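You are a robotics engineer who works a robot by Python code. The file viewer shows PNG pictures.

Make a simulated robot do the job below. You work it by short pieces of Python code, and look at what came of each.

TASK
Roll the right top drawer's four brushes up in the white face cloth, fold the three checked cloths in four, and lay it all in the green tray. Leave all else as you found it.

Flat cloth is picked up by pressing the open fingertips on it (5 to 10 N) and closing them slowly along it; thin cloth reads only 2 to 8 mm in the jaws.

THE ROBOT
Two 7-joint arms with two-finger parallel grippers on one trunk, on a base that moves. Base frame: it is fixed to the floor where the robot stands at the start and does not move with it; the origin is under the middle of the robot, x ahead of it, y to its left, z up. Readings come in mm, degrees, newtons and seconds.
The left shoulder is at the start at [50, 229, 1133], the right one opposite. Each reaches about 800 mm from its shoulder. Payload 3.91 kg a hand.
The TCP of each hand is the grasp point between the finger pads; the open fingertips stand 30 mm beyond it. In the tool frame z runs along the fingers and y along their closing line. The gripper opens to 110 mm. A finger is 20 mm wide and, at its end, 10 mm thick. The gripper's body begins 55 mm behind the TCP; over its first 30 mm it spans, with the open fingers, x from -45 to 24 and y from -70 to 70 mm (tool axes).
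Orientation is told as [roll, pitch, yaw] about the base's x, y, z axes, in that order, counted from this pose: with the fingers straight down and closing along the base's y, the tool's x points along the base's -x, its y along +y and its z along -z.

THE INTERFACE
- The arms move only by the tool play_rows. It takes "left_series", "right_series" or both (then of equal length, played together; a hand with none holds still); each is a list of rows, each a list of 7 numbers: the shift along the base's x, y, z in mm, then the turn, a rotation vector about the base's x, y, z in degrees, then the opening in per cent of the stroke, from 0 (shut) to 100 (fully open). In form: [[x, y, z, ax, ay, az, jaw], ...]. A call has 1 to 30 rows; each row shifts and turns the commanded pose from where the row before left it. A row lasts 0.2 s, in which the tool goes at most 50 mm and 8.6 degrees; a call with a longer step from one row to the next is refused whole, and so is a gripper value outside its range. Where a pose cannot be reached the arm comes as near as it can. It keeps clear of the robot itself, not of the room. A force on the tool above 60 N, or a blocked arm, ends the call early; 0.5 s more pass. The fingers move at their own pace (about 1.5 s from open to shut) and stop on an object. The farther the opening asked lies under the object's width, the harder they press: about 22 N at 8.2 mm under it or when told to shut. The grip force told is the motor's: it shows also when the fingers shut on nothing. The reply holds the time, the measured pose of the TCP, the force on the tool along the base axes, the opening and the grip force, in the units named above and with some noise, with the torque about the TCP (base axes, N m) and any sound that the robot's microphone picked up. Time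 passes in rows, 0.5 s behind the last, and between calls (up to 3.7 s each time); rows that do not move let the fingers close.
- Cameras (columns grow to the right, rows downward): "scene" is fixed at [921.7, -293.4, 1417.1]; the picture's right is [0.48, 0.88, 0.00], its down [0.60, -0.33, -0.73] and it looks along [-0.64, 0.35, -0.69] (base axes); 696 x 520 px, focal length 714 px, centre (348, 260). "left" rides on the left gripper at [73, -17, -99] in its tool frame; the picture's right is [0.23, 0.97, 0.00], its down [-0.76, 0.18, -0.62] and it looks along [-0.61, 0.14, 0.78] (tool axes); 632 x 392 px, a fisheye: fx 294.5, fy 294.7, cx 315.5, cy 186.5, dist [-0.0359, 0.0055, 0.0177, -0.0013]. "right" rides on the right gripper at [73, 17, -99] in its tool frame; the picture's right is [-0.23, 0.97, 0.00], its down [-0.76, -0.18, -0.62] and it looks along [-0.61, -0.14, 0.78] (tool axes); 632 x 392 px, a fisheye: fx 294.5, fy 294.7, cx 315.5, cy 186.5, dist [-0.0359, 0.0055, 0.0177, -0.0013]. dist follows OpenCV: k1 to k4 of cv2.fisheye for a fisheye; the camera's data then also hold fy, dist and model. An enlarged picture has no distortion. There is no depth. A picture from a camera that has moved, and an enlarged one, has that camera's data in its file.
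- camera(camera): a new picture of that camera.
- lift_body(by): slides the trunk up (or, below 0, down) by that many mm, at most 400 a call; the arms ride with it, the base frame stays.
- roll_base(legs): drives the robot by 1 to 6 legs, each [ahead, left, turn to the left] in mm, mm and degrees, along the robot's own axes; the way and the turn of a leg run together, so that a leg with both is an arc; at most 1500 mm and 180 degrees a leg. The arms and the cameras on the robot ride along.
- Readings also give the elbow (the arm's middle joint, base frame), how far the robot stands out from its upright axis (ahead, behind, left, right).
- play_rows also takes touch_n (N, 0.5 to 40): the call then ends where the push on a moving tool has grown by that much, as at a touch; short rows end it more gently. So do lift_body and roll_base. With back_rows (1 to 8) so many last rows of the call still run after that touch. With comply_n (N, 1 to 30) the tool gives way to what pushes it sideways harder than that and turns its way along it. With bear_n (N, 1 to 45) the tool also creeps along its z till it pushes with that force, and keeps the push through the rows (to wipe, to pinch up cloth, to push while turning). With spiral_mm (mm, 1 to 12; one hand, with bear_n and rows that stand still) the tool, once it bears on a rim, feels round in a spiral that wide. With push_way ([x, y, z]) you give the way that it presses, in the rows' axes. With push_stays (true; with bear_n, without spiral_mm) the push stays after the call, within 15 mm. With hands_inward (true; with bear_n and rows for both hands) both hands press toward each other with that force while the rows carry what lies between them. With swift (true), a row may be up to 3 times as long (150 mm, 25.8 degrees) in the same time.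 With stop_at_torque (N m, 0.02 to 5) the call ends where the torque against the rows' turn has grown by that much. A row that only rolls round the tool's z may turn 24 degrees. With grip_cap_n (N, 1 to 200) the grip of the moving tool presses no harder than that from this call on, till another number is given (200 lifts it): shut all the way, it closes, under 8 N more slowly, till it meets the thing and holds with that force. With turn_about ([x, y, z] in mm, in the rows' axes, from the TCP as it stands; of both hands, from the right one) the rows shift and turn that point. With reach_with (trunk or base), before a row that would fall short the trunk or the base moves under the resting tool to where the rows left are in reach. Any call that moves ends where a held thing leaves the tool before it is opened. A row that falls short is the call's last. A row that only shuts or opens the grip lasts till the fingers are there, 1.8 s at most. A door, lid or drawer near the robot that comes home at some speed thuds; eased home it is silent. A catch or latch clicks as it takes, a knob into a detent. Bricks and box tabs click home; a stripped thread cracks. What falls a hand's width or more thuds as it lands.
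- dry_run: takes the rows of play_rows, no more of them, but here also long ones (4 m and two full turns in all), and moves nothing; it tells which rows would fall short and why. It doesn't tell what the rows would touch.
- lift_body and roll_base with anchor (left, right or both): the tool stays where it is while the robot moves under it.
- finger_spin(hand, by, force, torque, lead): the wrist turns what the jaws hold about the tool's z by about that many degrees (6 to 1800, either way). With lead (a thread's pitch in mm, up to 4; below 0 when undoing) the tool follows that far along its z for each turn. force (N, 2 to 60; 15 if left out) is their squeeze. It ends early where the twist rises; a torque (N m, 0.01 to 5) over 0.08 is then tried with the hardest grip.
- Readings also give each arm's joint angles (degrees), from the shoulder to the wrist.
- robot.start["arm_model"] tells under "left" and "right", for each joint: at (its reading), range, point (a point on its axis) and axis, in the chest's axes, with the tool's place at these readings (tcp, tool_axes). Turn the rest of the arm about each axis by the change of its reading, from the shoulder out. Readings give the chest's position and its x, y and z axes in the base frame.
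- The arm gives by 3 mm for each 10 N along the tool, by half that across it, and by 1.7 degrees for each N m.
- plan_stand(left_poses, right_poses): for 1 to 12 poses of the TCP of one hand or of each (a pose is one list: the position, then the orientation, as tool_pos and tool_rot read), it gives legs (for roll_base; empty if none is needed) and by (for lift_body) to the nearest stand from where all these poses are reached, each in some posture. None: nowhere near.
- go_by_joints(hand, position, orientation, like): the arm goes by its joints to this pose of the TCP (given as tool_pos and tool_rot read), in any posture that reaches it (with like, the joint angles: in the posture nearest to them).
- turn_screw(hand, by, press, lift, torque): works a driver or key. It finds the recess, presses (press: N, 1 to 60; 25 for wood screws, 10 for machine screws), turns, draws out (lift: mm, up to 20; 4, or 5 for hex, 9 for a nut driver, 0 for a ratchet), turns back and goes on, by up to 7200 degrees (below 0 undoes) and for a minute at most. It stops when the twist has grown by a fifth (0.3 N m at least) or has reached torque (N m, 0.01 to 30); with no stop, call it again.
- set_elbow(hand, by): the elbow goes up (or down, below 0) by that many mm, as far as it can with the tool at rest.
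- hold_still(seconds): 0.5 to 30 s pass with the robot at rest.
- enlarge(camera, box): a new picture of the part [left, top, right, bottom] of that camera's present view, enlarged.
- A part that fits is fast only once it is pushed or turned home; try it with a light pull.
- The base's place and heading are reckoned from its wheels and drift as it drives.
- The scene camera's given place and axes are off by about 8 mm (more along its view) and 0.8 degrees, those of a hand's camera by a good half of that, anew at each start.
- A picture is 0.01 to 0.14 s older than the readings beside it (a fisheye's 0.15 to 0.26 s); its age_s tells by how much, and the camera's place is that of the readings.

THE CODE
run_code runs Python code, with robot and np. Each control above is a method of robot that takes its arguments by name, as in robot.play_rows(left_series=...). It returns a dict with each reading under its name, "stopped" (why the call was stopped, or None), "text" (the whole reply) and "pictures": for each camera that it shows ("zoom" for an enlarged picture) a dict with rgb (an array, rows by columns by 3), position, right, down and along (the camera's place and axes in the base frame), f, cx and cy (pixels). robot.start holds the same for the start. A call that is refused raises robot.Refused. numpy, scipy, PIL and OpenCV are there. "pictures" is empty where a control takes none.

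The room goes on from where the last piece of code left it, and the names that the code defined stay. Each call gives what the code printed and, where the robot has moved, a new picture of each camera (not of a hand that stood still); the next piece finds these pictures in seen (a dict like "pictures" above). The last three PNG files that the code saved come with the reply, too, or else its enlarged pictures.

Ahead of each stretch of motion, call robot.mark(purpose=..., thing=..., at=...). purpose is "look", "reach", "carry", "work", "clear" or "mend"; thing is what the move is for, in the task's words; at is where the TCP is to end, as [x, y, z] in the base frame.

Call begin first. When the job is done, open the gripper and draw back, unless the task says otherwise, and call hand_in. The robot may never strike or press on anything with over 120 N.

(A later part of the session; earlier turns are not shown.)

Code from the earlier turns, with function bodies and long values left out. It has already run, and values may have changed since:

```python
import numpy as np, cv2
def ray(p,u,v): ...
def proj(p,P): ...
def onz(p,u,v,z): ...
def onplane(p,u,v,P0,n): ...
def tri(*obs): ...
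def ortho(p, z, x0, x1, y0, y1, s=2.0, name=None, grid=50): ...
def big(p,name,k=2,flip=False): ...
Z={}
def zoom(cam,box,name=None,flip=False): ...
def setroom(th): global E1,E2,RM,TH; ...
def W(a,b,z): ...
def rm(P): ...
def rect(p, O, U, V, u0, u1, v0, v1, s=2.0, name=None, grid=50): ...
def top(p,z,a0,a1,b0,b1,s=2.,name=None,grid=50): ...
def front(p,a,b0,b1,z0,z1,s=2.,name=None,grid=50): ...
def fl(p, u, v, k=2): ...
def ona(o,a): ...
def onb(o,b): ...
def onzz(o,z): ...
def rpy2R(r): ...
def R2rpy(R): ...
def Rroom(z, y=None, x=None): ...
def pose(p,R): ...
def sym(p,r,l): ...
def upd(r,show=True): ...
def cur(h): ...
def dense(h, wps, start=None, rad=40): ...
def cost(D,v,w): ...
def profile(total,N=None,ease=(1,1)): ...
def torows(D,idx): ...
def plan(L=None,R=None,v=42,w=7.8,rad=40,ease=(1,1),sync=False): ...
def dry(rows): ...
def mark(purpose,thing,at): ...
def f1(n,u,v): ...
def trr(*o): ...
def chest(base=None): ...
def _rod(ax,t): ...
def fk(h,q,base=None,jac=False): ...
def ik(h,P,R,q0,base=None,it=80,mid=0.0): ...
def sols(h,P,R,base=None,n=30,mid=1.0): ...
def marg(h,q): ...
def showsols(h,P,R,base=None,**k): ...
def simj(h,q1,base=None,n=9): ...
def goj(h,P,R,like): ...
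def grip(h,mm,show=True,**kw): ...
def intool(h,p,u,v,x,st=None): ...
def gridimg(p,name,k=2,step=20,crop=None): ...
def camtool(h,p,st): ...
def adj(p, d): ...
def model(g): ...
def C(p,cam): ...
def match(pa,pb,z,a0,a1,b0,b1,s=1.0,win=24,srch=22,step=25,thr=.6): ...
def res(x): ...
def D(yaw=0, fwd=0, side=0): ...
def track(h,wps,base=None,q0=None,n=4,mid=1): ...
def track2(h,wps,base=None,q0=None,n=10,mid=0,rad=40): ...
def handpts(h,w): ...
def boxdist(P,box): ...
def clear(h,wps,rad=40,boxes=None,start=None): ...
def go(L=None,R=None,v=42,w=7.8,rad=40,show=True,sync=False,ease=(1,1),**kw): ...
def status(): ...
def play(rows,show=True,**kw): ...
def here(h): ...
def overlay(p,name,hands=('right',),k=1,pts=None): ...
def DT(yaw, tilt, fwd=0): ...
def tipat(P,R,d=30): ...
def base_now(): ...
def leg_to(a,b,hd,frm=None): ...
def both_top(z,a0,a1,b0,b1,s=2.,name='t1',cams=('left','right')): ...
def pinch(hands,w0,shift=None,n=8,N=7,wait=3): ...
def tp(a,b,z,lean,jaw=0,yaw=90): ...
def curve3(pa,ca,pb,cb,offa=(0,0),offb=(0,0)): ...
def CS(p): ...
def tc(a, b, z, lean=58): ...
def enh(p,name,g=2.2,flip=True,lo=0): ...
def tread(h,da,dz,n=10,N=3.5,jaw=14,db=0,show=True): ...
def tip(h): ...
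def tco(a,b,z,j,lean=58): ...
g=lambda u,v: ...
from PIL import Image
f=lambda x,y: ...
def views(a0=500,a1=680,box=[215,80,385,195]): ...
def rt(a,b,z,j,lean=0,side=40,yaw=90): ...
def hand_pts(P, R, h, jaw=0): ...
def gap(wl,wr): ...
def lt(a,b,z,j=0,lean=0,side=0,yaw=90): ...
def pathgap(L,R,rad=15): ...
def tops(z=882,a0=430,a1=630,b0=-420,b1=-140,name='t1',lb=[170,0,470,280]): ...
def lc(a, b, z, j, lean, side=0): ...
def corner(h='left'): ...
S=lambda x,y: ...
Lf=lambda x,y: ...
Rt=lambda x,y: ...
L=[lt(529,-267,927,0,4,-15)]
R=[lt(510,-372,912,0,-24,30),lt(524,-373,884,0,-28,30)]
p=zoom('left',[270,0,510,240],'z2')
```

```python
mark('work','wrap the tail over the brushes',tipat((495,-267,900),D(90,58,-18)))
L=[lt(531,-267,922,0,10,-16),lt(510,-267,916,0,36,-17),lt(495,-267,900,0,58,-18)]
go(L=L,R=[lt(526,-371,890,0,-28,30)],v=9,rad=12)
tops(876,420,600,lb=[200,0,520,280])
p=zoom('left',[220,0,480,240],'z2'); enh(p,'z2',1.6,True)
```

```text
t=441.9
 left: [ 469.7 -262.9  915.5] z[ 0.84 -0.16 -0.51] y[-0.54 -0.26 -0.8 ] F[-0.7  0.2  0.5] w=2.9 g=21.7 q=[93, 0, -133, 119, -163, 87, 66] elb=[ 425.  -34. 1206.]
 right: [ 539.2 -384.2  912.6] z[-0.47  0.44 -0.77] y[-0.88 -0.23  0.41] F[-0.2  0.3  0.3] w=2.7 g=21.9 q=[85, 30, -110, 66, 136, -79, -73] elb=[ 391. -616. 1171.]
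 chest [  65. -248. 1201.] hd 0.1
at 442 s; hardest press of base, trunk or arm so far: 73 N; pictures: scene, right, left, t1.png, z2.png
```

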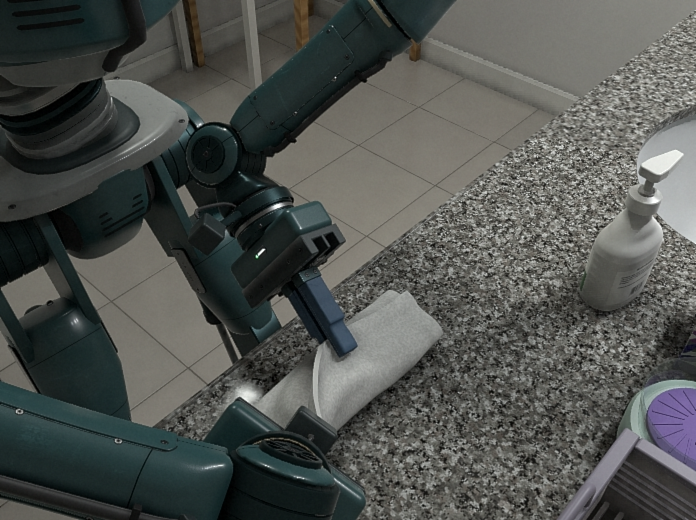

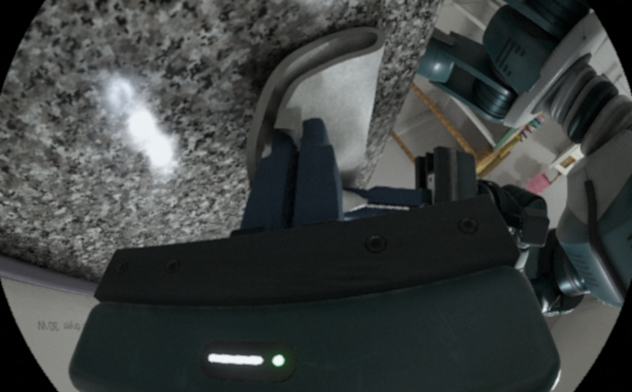

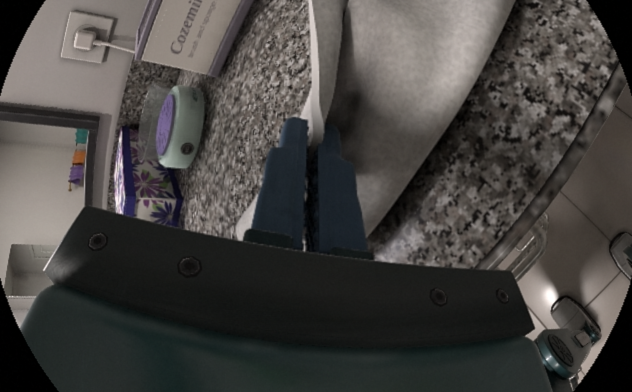

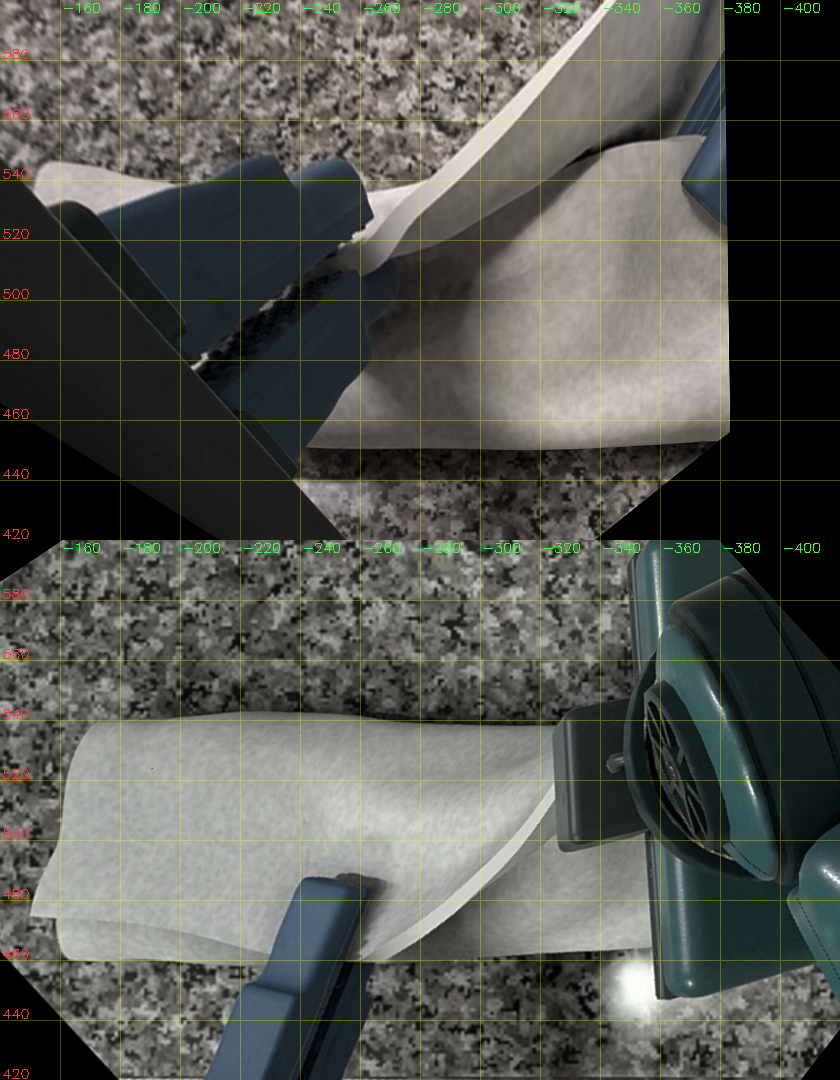

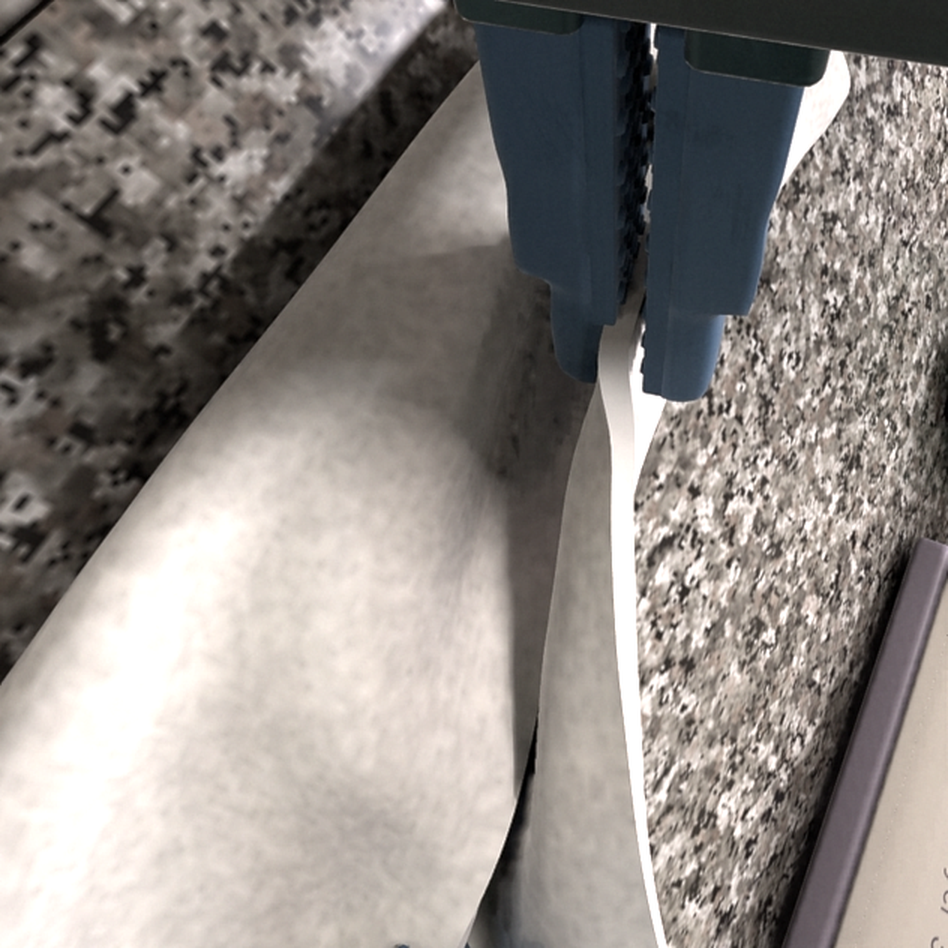

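```python
def foldpos():
    ps=CS(zoom('scene',[180,280,500,520])); im=top(ps,874,430,580,-330,-150,3.,None,20); return im
mark('mend','push the inner hem forward',tipat((517,-267,899),D(90,58,-18)))
a0=foldpos()
go(L=[lt(496,-267,898,0,58,-18),lt(517,-267,899,0,58,-18)],v=5,rad=2)
a1=foldpos()
pl=C(zoom('left',[200,0,520,280]),'left')
Image.fromarray(np.vstack([a0,a1,top(pl,874,430,580,-330,-150,3.,None,20)])).save('t1.png')
p=zoom('left',[220,0,480,240],'z2'); enh(p,'z2',1.6,True)
```

```text
t=443.7
 left: [ 492.1 -261.4  914.9] z[ 0.85 -0.16 -0.51] y[-0.53 -0.26 -0.81] F[-0.9  0.4  0.3] w=2.9 g=21.9 q=[94, 1, -134, 116, -164, 83, 64] elb=[ 425.  -25. 1210.]
 right: [ 539.1 -384.3  912.5] z[-0.47  0.44 -0.76] y[-0.88 -0.23  0.41] F[-0.1  0.1  0.3] w=2.7 g=21.6 q=[85, 30, -110, 66, 136, -79, -73] elb=[ 391. -616. 1171.]
 chest [  65. -248. 1201.] hd 0.1
at 444 s; hardest press of base, trunk or arm so far: 73 N; pictures: scene, left, t1.png, z2.png
```

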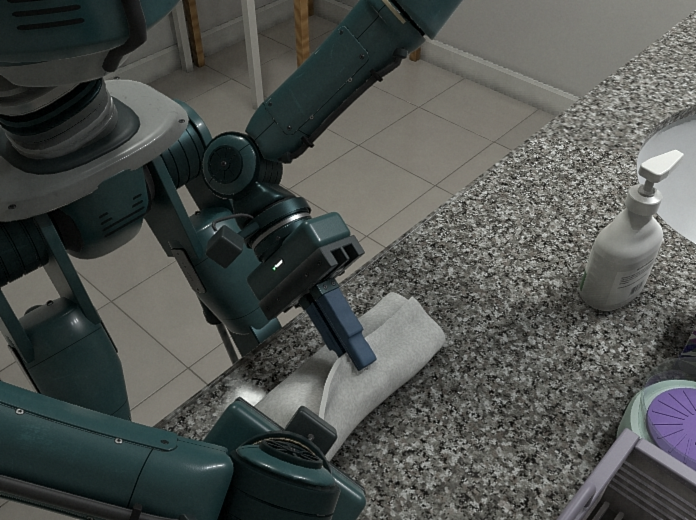

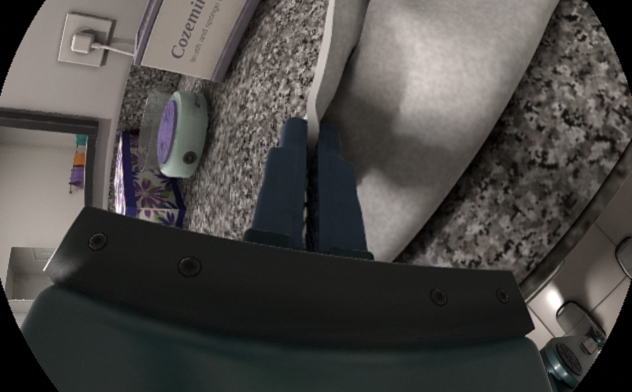

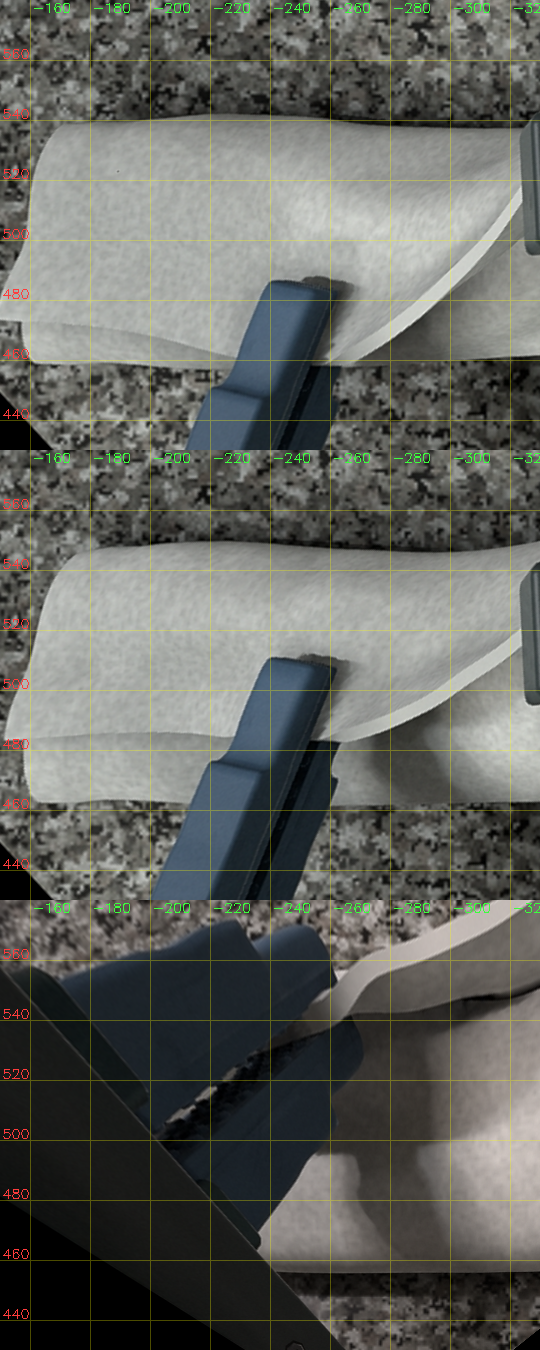

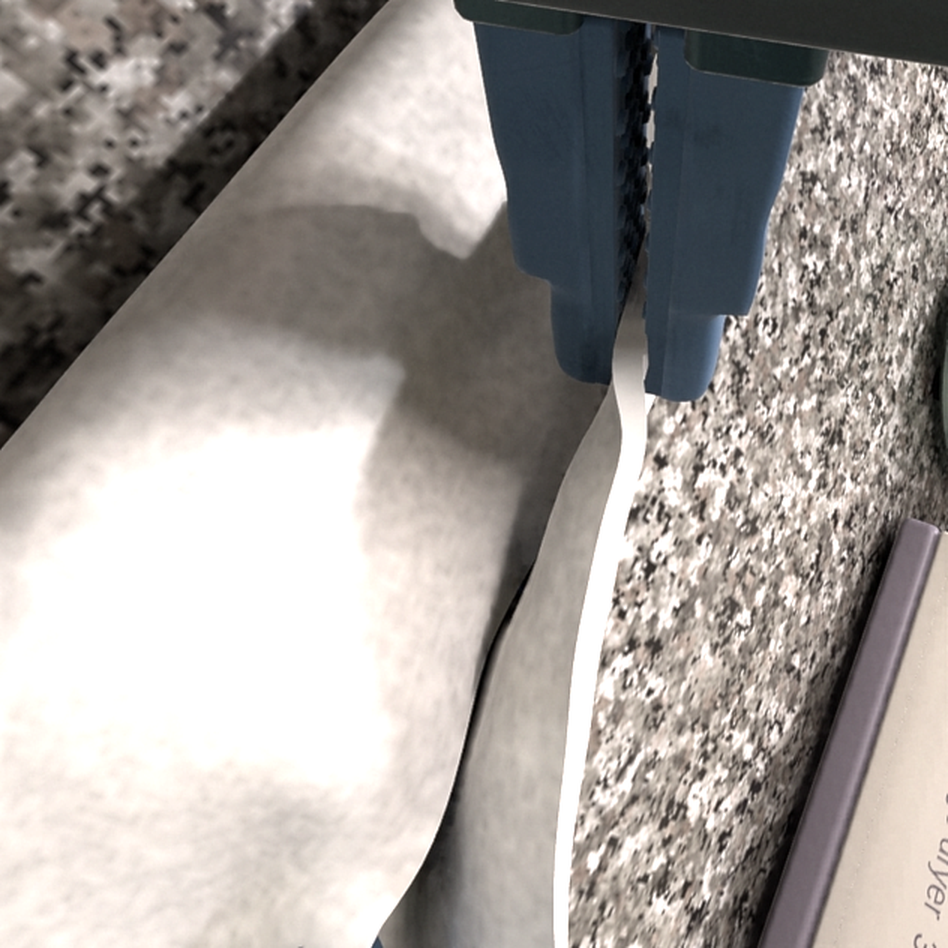

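```python
for rs,ls in [(20,-18),(22,-25),(28,-25),(25,-30)]:
    wr=lt(503,-292,872,84,-5,rs)
    print(rs,ls,[gap(lt(a,-265,z,0,ll,ls),wr) for a,z,ll in [(582,878,-25),(560,905,-5),(543,912,10),(525,907,36),(508,897,56)]])
```

```text
20 -18 [20.8, 6.3, 3.8, 1.9, 14.0]
22 -25 [21.6, 17.7, 17.8, 6.4, 24.0]
28 -25 [20.7, 23.2, 27.6, 11.5, 25.5]
25 -30 [21.9, 22.8, 27.3, 15.1, 27.4]
at 444 s; hardest press of base, trunk or arm so far: 73 N; pictures: none, as the robot has not moved
```

```python
mark('mend','draw the hem forward',tipat((545,-373,886),D(90,-28,30)))
L=[lt(535,-267,916,0,25,-20),lt(566,-266,903,0,-8,-22),lt(579,-265,882,0,-24,-22)]
R=[lt(524,-372,903,0,-28,30),lt(530,-373,904,0,-28,30),lt(545,-373,886,0,-28,30)]
print(pathgap(L,R,10))
go(L=L,R=R,v=12,rad=10,sync=True)
tops(880,430,610,lb=[280,0,560,280])
p=zoom('left',[300,0,540,240],'z2'); enh(p,'z2',1.5,True)
```

```text
[84.0, 83.5, 82.6, 79.2, 76.8, 75.4, 74.6, 73.9, 73.0, 73.5, 75.2, 76.7, 76.6, 74.1, 71.2, 69.1, 67.0, 64.3, 61.8, 59.6, 57.5]
t=446.8
 left: [ 590.2 -255.2  906.6] z[-0.4  -0.34 -0.85] y[-0.92  0.15  0.37] F[-0.4  0.3  0.1] w=2.9 g=21.7 q=[81, 0, -106, 35, -51, 84, -66] elb=[ 420.  -39. 1150.]
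 right: [ 559.3 -386.3  909.9] z[-0.47  0.44 -0.77] y[-0.88 -0.24  0.41] F[-0.1  0.3  0.4] w=2.7 g=22.5 q=[84, 26, -111, 58, 137, -82, -77] elb=[ 400. -597. 1167.]
 chest [  65. -248. 1203.] hd 0.1
at 447 s; hardest press of base, trunk or arm so far: 73 N; pictures: scene, right, left, t1.png, z2.png
```

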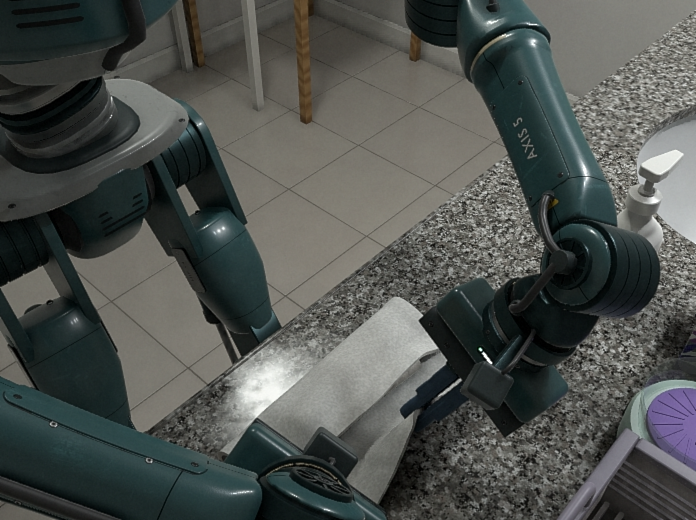

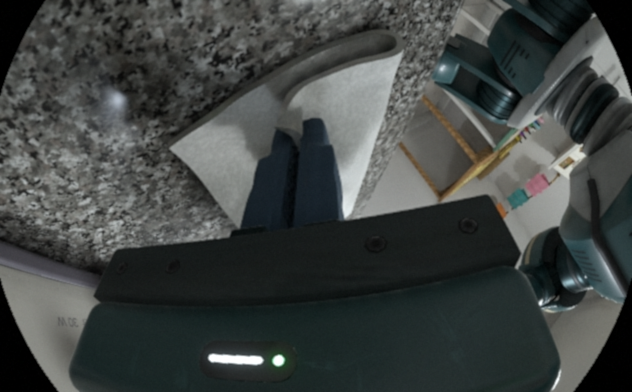

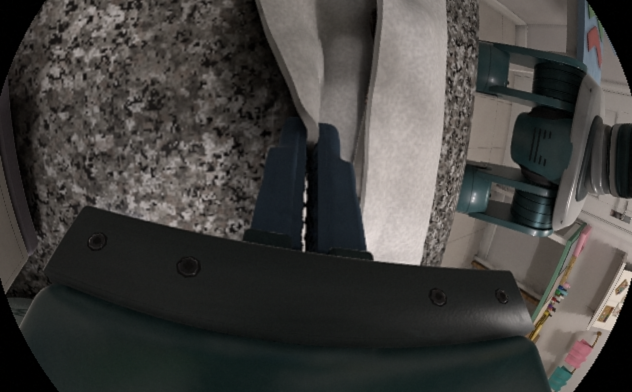

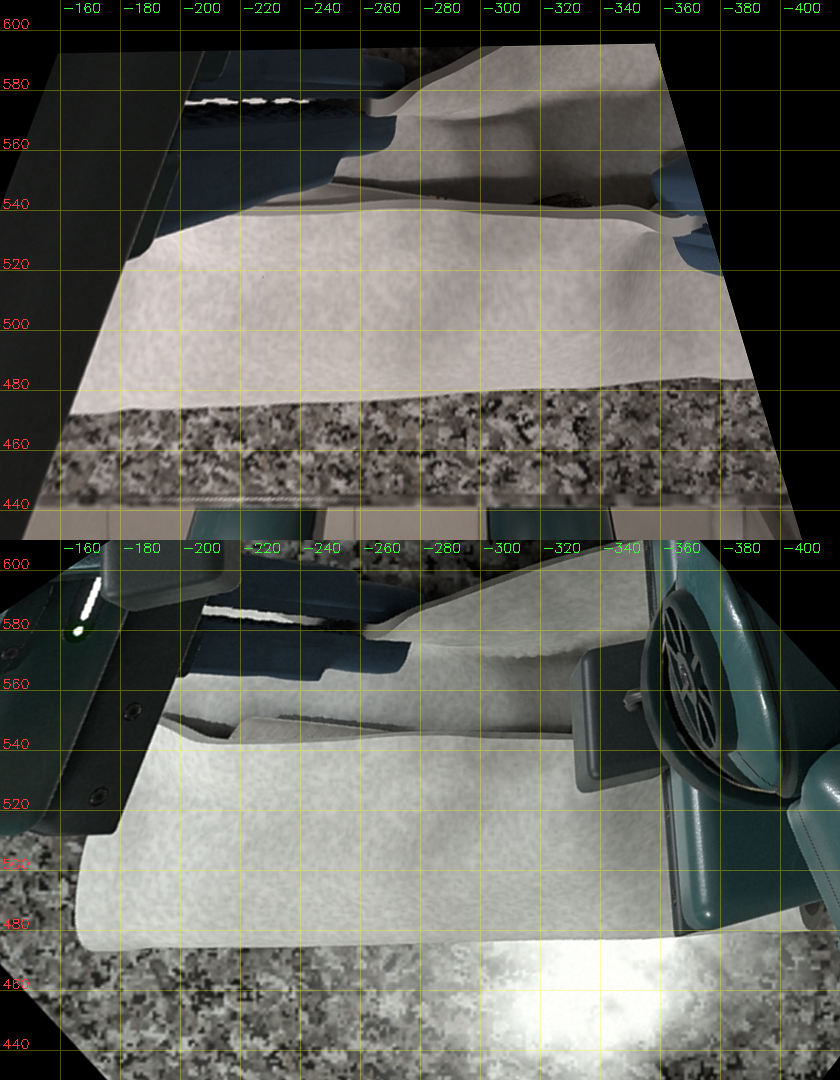

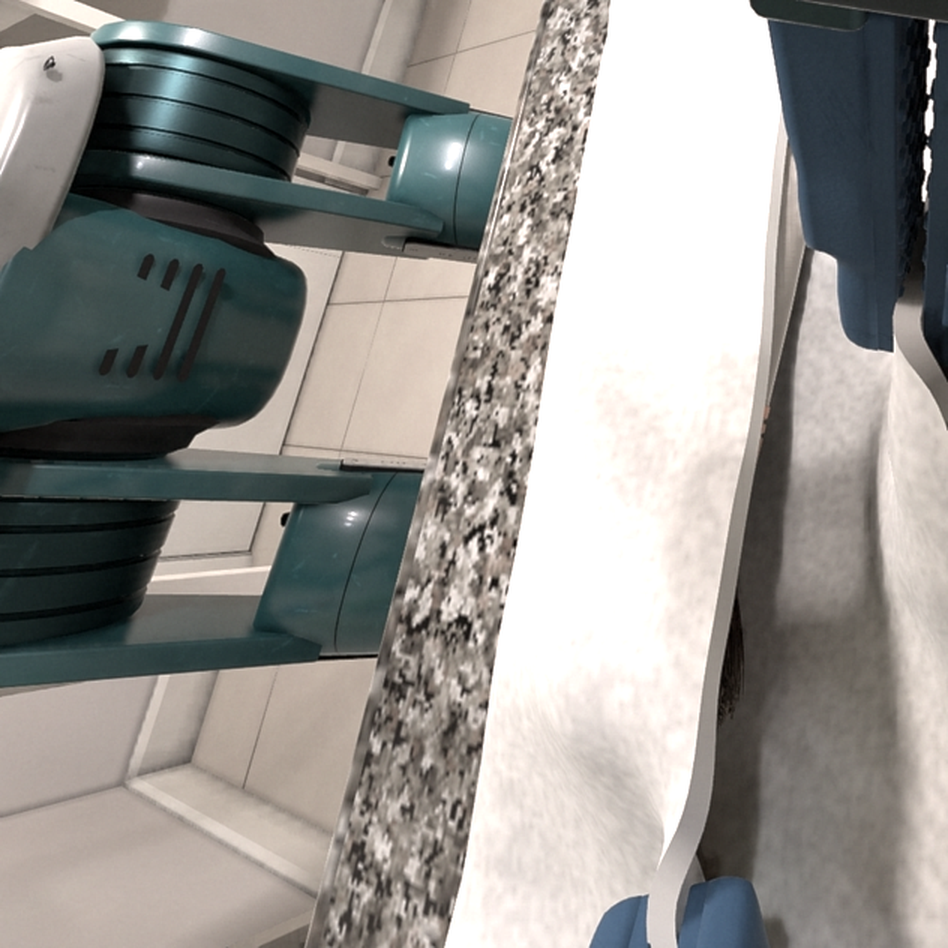

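```python
def fc(a,b,z,j=84,lean=-5,side=28):
    # waypoint by the far finger's inner tip edge (its middle)
    R=D(90,lean,side); yv=RM.T@R[:,1]
    return (tipat(tuple(np.array([a,b,z])+yv*j/2),R),R,j)
mark('mend','press the hem down round the brush',fc(543,-290,908)[0])
go(R=[lt(542,-374,889,24,-26,30)],v=6,show=False)
R=[lt(536,-384,915,40,-20,30),fc(543,-335,925,76,-8,29),fc(543,-291,908)]
print(pathgap([lt(579,-265,882,0,-24,-22)],R,12))
go(R=R,v=22,rad=12)
pr=C(zoom('right',[150,0,470,260],'z1'),'right'); enh(Z['z1'],'z1',1.6,True)
pl=C(zoom('left',[300,0,540,240],'z2'),'left'); enh(Z['z2'],'z2',1.5,True)
Image.fromarray(np.vstack([top(pl,884,440,610,-420,-200,3.5,None,20),top(pr,884,440,610,-420,-200,3.5,None,20)])).save('t1.png')
```

```text
[57.0, 58.2, 59.0, 60.1, 60.8, 61.4, 61.2, 60.0, 56.3, 51.6, 48.0, 46.4, 46.9, 48.8, 49.7, 50.1, 47.8, 41.4, 35.3, 29.6, 24.5]
t=449.9
 left: [ 590.6 -255.1  906.6] z[-0.4  -0.34 -0.85] y[-0.92  0.15  0.37] F[-0.4  0.4  0.2] w=2.9 g=21.8 q=[81, 0, -106, 35, -51, 84, -66] elb=[ 421.  -39. 1149.]
 right: [ 503.8 -307.2  936.6] z[-0.09  0.47 -0.88] y[-1.   -0.04  0.08] F[-0.1 -0.2  0.1] w=83.1 g=0.1 q=[97, 34, -117, 100, 116, -45, -41] elb=[ 381. -635. 1223.]
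 chest [  65. -248. 1201.] hd 0.1
at 450 s; hardest press of base, trunk or arm so far: 73 N; pictures: scene, right, z1.png, z2.png, t1.png
```

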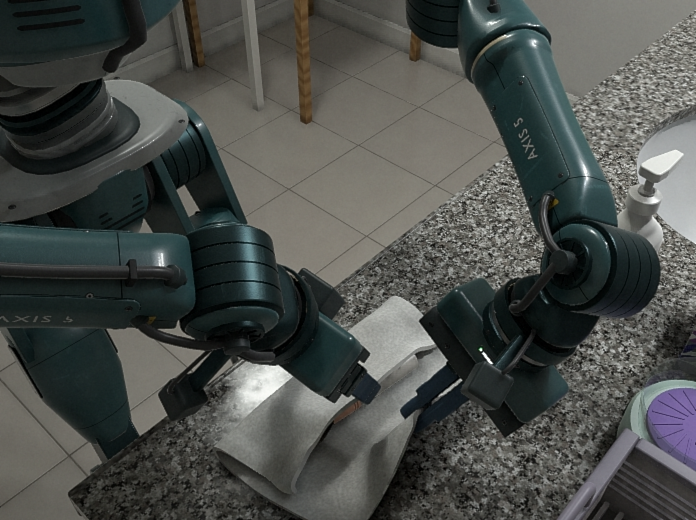

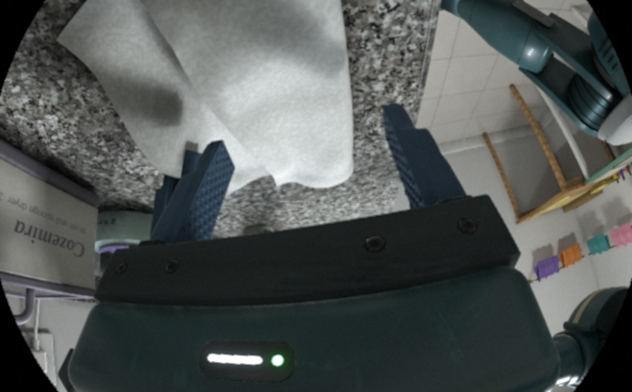

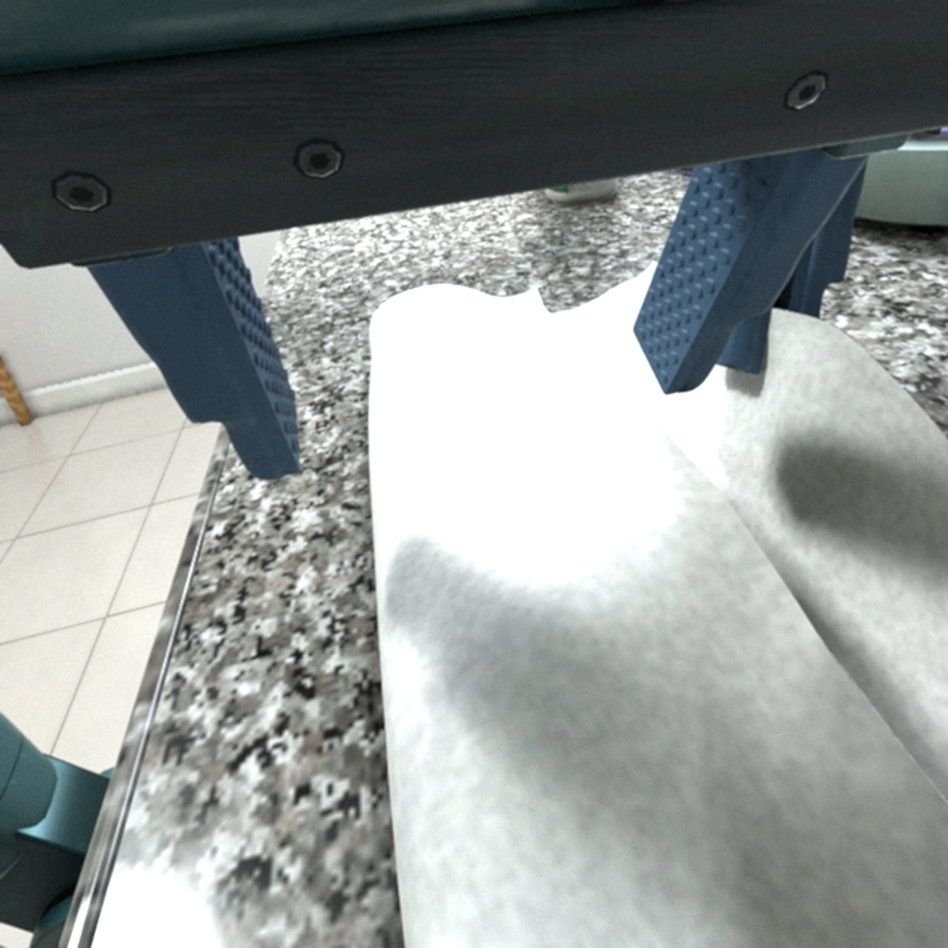

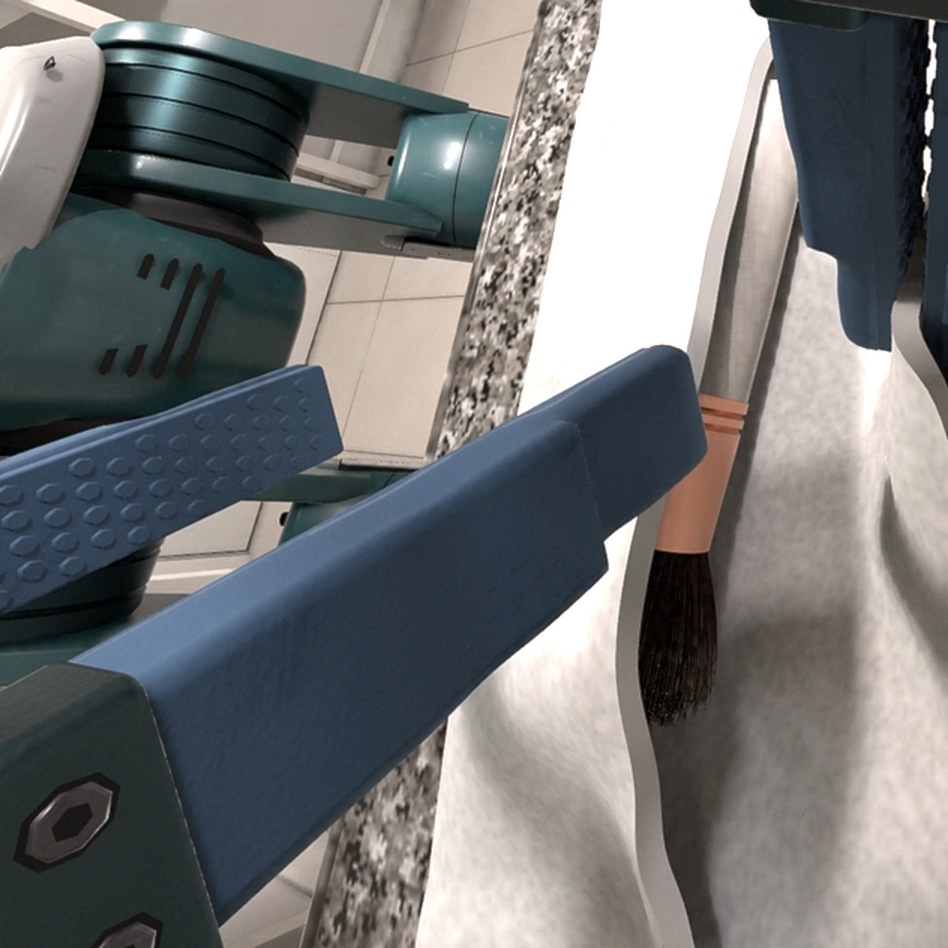

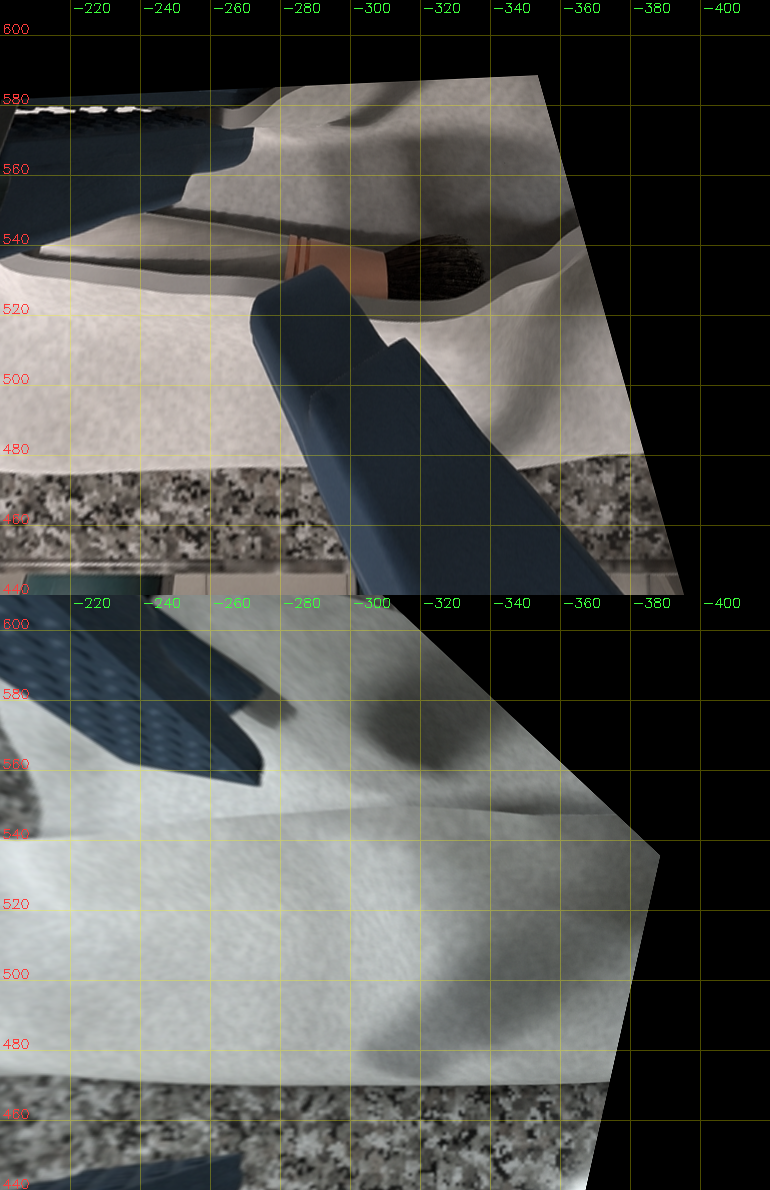

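```python
mark('mend','press the hem down round the brush',fc(538.5,-291,870.5)[0])
go(R=[fc(536.5,-291,906),fc(537,-291,888),fc(538.5,-291,870.5)],v=6,rad=2)
pr=C(zoom('right',[150,0,470,260],'z1'),'right'); enh(Z['z1'],'z1',1.2,True)
pl=C(zoom('left',[300,0,540,240],'z2'),'left'); enh(Z['z2'],'z2',1.3,True)
p=zoom('scene',[270,290,470,480],'z3'); enh(p,'z3',1.5,False)
```

```text
t=452.0
 left: [ 590.6 -255.1  906.7] z[-0.4  -0.34 -0.85] y[-0.92  0.15  0.37] F[-0.4  0.4  0.2] w=2.9 g=22.0 q=[81, 0, -106, 35, -51, 84, -66] elb=[ 420.  -39. 1149.]
 right: [ 499.  -307.2  901.1] z[-0.08  0.47 -0.88] y[-1.   -0.04  0.07] F[ 0.3 -0.   0.5] w=83.3 g=0.8 q=[94, 33, -120, 98, 113, -41, -41] elb=[ 386. -629. 1208.]
 chest [  65. -248. 1202.] hd 0.1
at 453 s; hardest press of base, trunk or arm so far: 73 N; pictures: scene, right, z1.png, z2.png, z3.png
```

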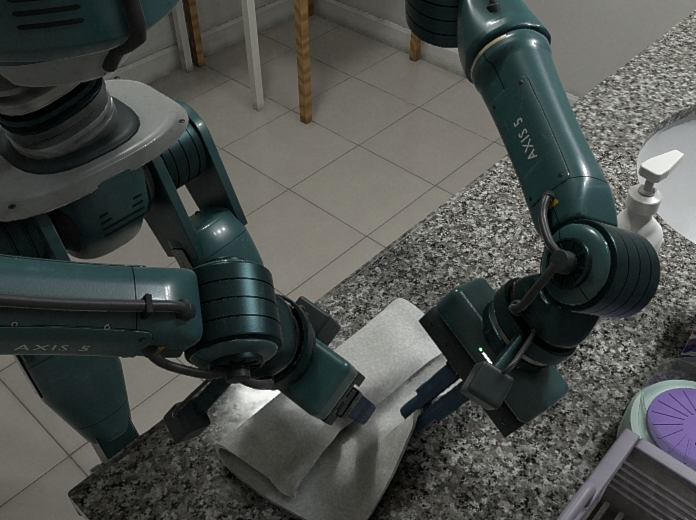

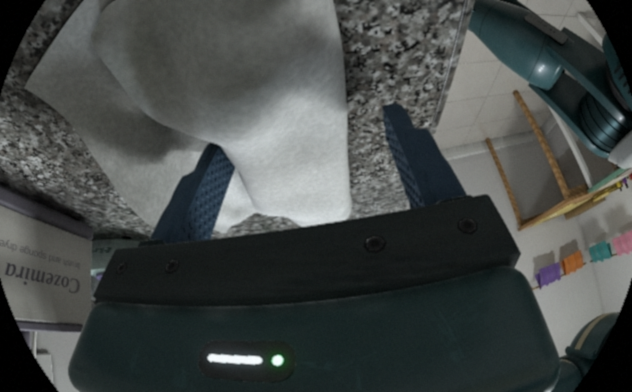

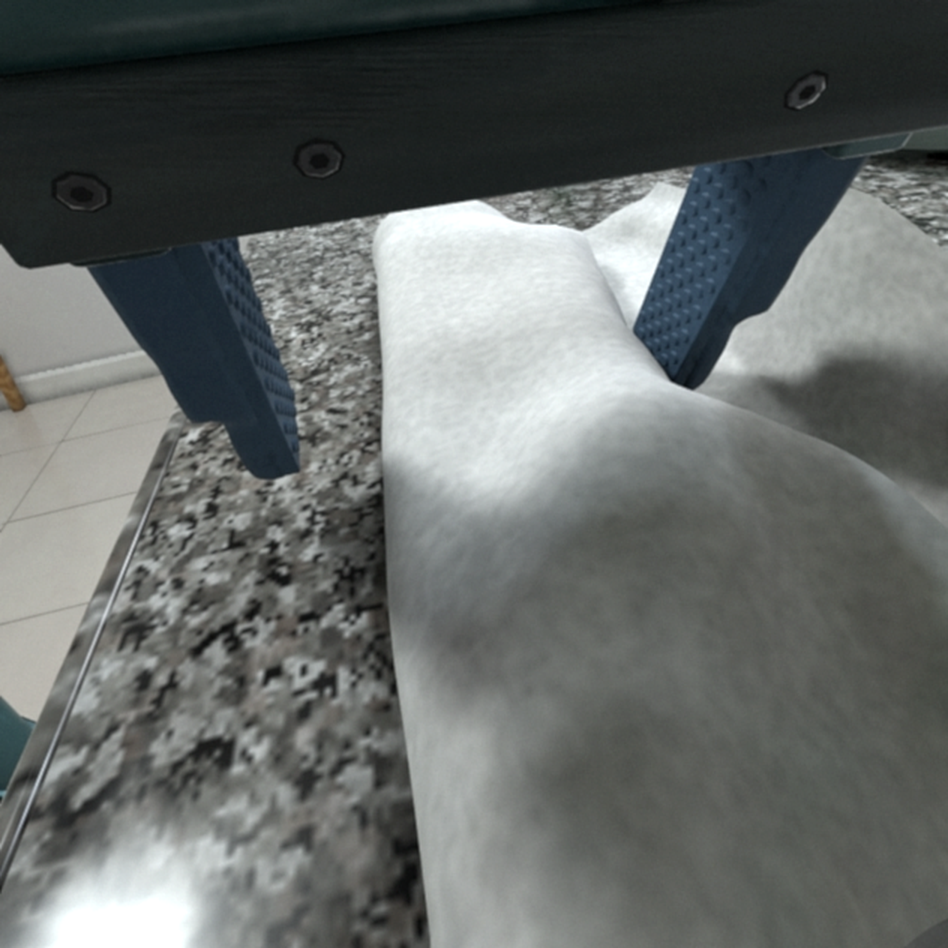

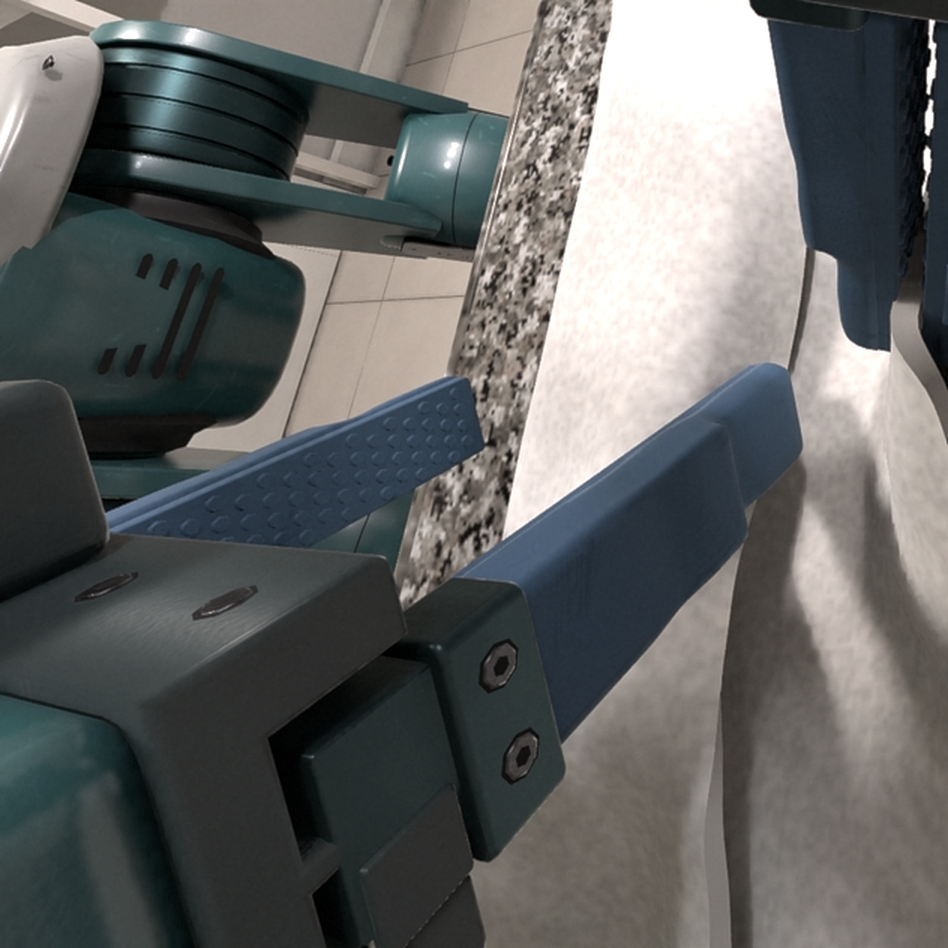

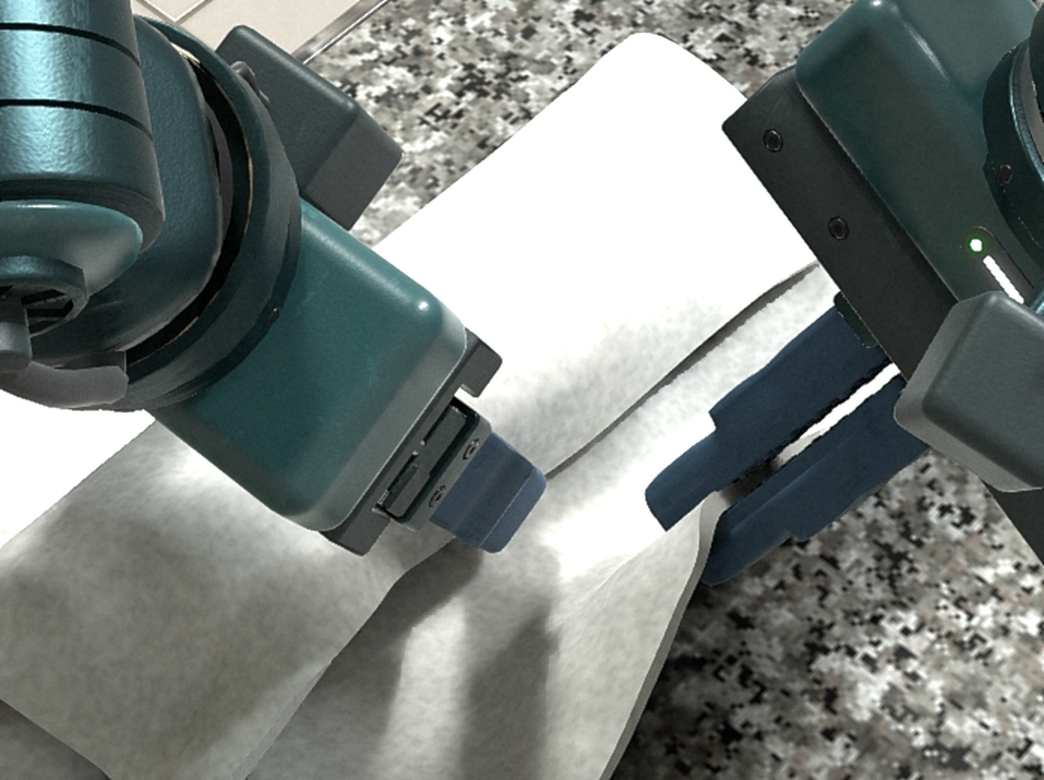

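```python
tops(874,440,610,lb=[280,0,560,280],name='t0')
mark('work','wrap the tail over the brushes',tipat((538,-263,916),D(90,2,-27)))
L=[lt(563,-264,903,0,-12,-26),lt(538,-263,916,0,2,-27)]
print(pathgap(L,[fc(538.5,-291,870.5)],10))
go(L=L,v=9,rad=12)
tops(874,440,610,lb=[280,0,560,280])
pr=C(zoom('right',[130,0,450,260],'z1'),'right'); enh(Z['z1'],'z1',1.3,True)
```

```text
[22.1, 22.6, 23.4, 24.1, 23.5, 23.2, 23.1, 23.2, 23.3, 23.5, 23.8, 24.2, 24.6, 25.1, 25.6, 26.2, 27.1, 28.1, 29.2, 30.1, 31.2]
t=455.4
 left: [ 536.8 -249.1  942.5] z[ 0.03 -0.46 -0.89] y[-1.   -0.01 -0.03] F[ 0.2 -0.1 -2.5] w=2.9 g=21.6 q=[97, 22, -116, 93, -71, 41, -30] elb=[ 406.   84. 1231.]
 right: [ 498.9 -306.9  901.8] z[-0.08  0.47 -0.88] y[-1.   -0.04  0.07] F[-1.1  0.4  2.3] w=83.0 g=0.1 q=[94, 33, -120, 99, 113, -41, -41] elb=[ 387. -629. 1209.]
 chest [  65. -248. 1202.] hd 0.1
at 455 s; hardest press of base, trunk or arm so far: 73 N; pictures: scene, left, t0.png, t1.png, z1.png
```

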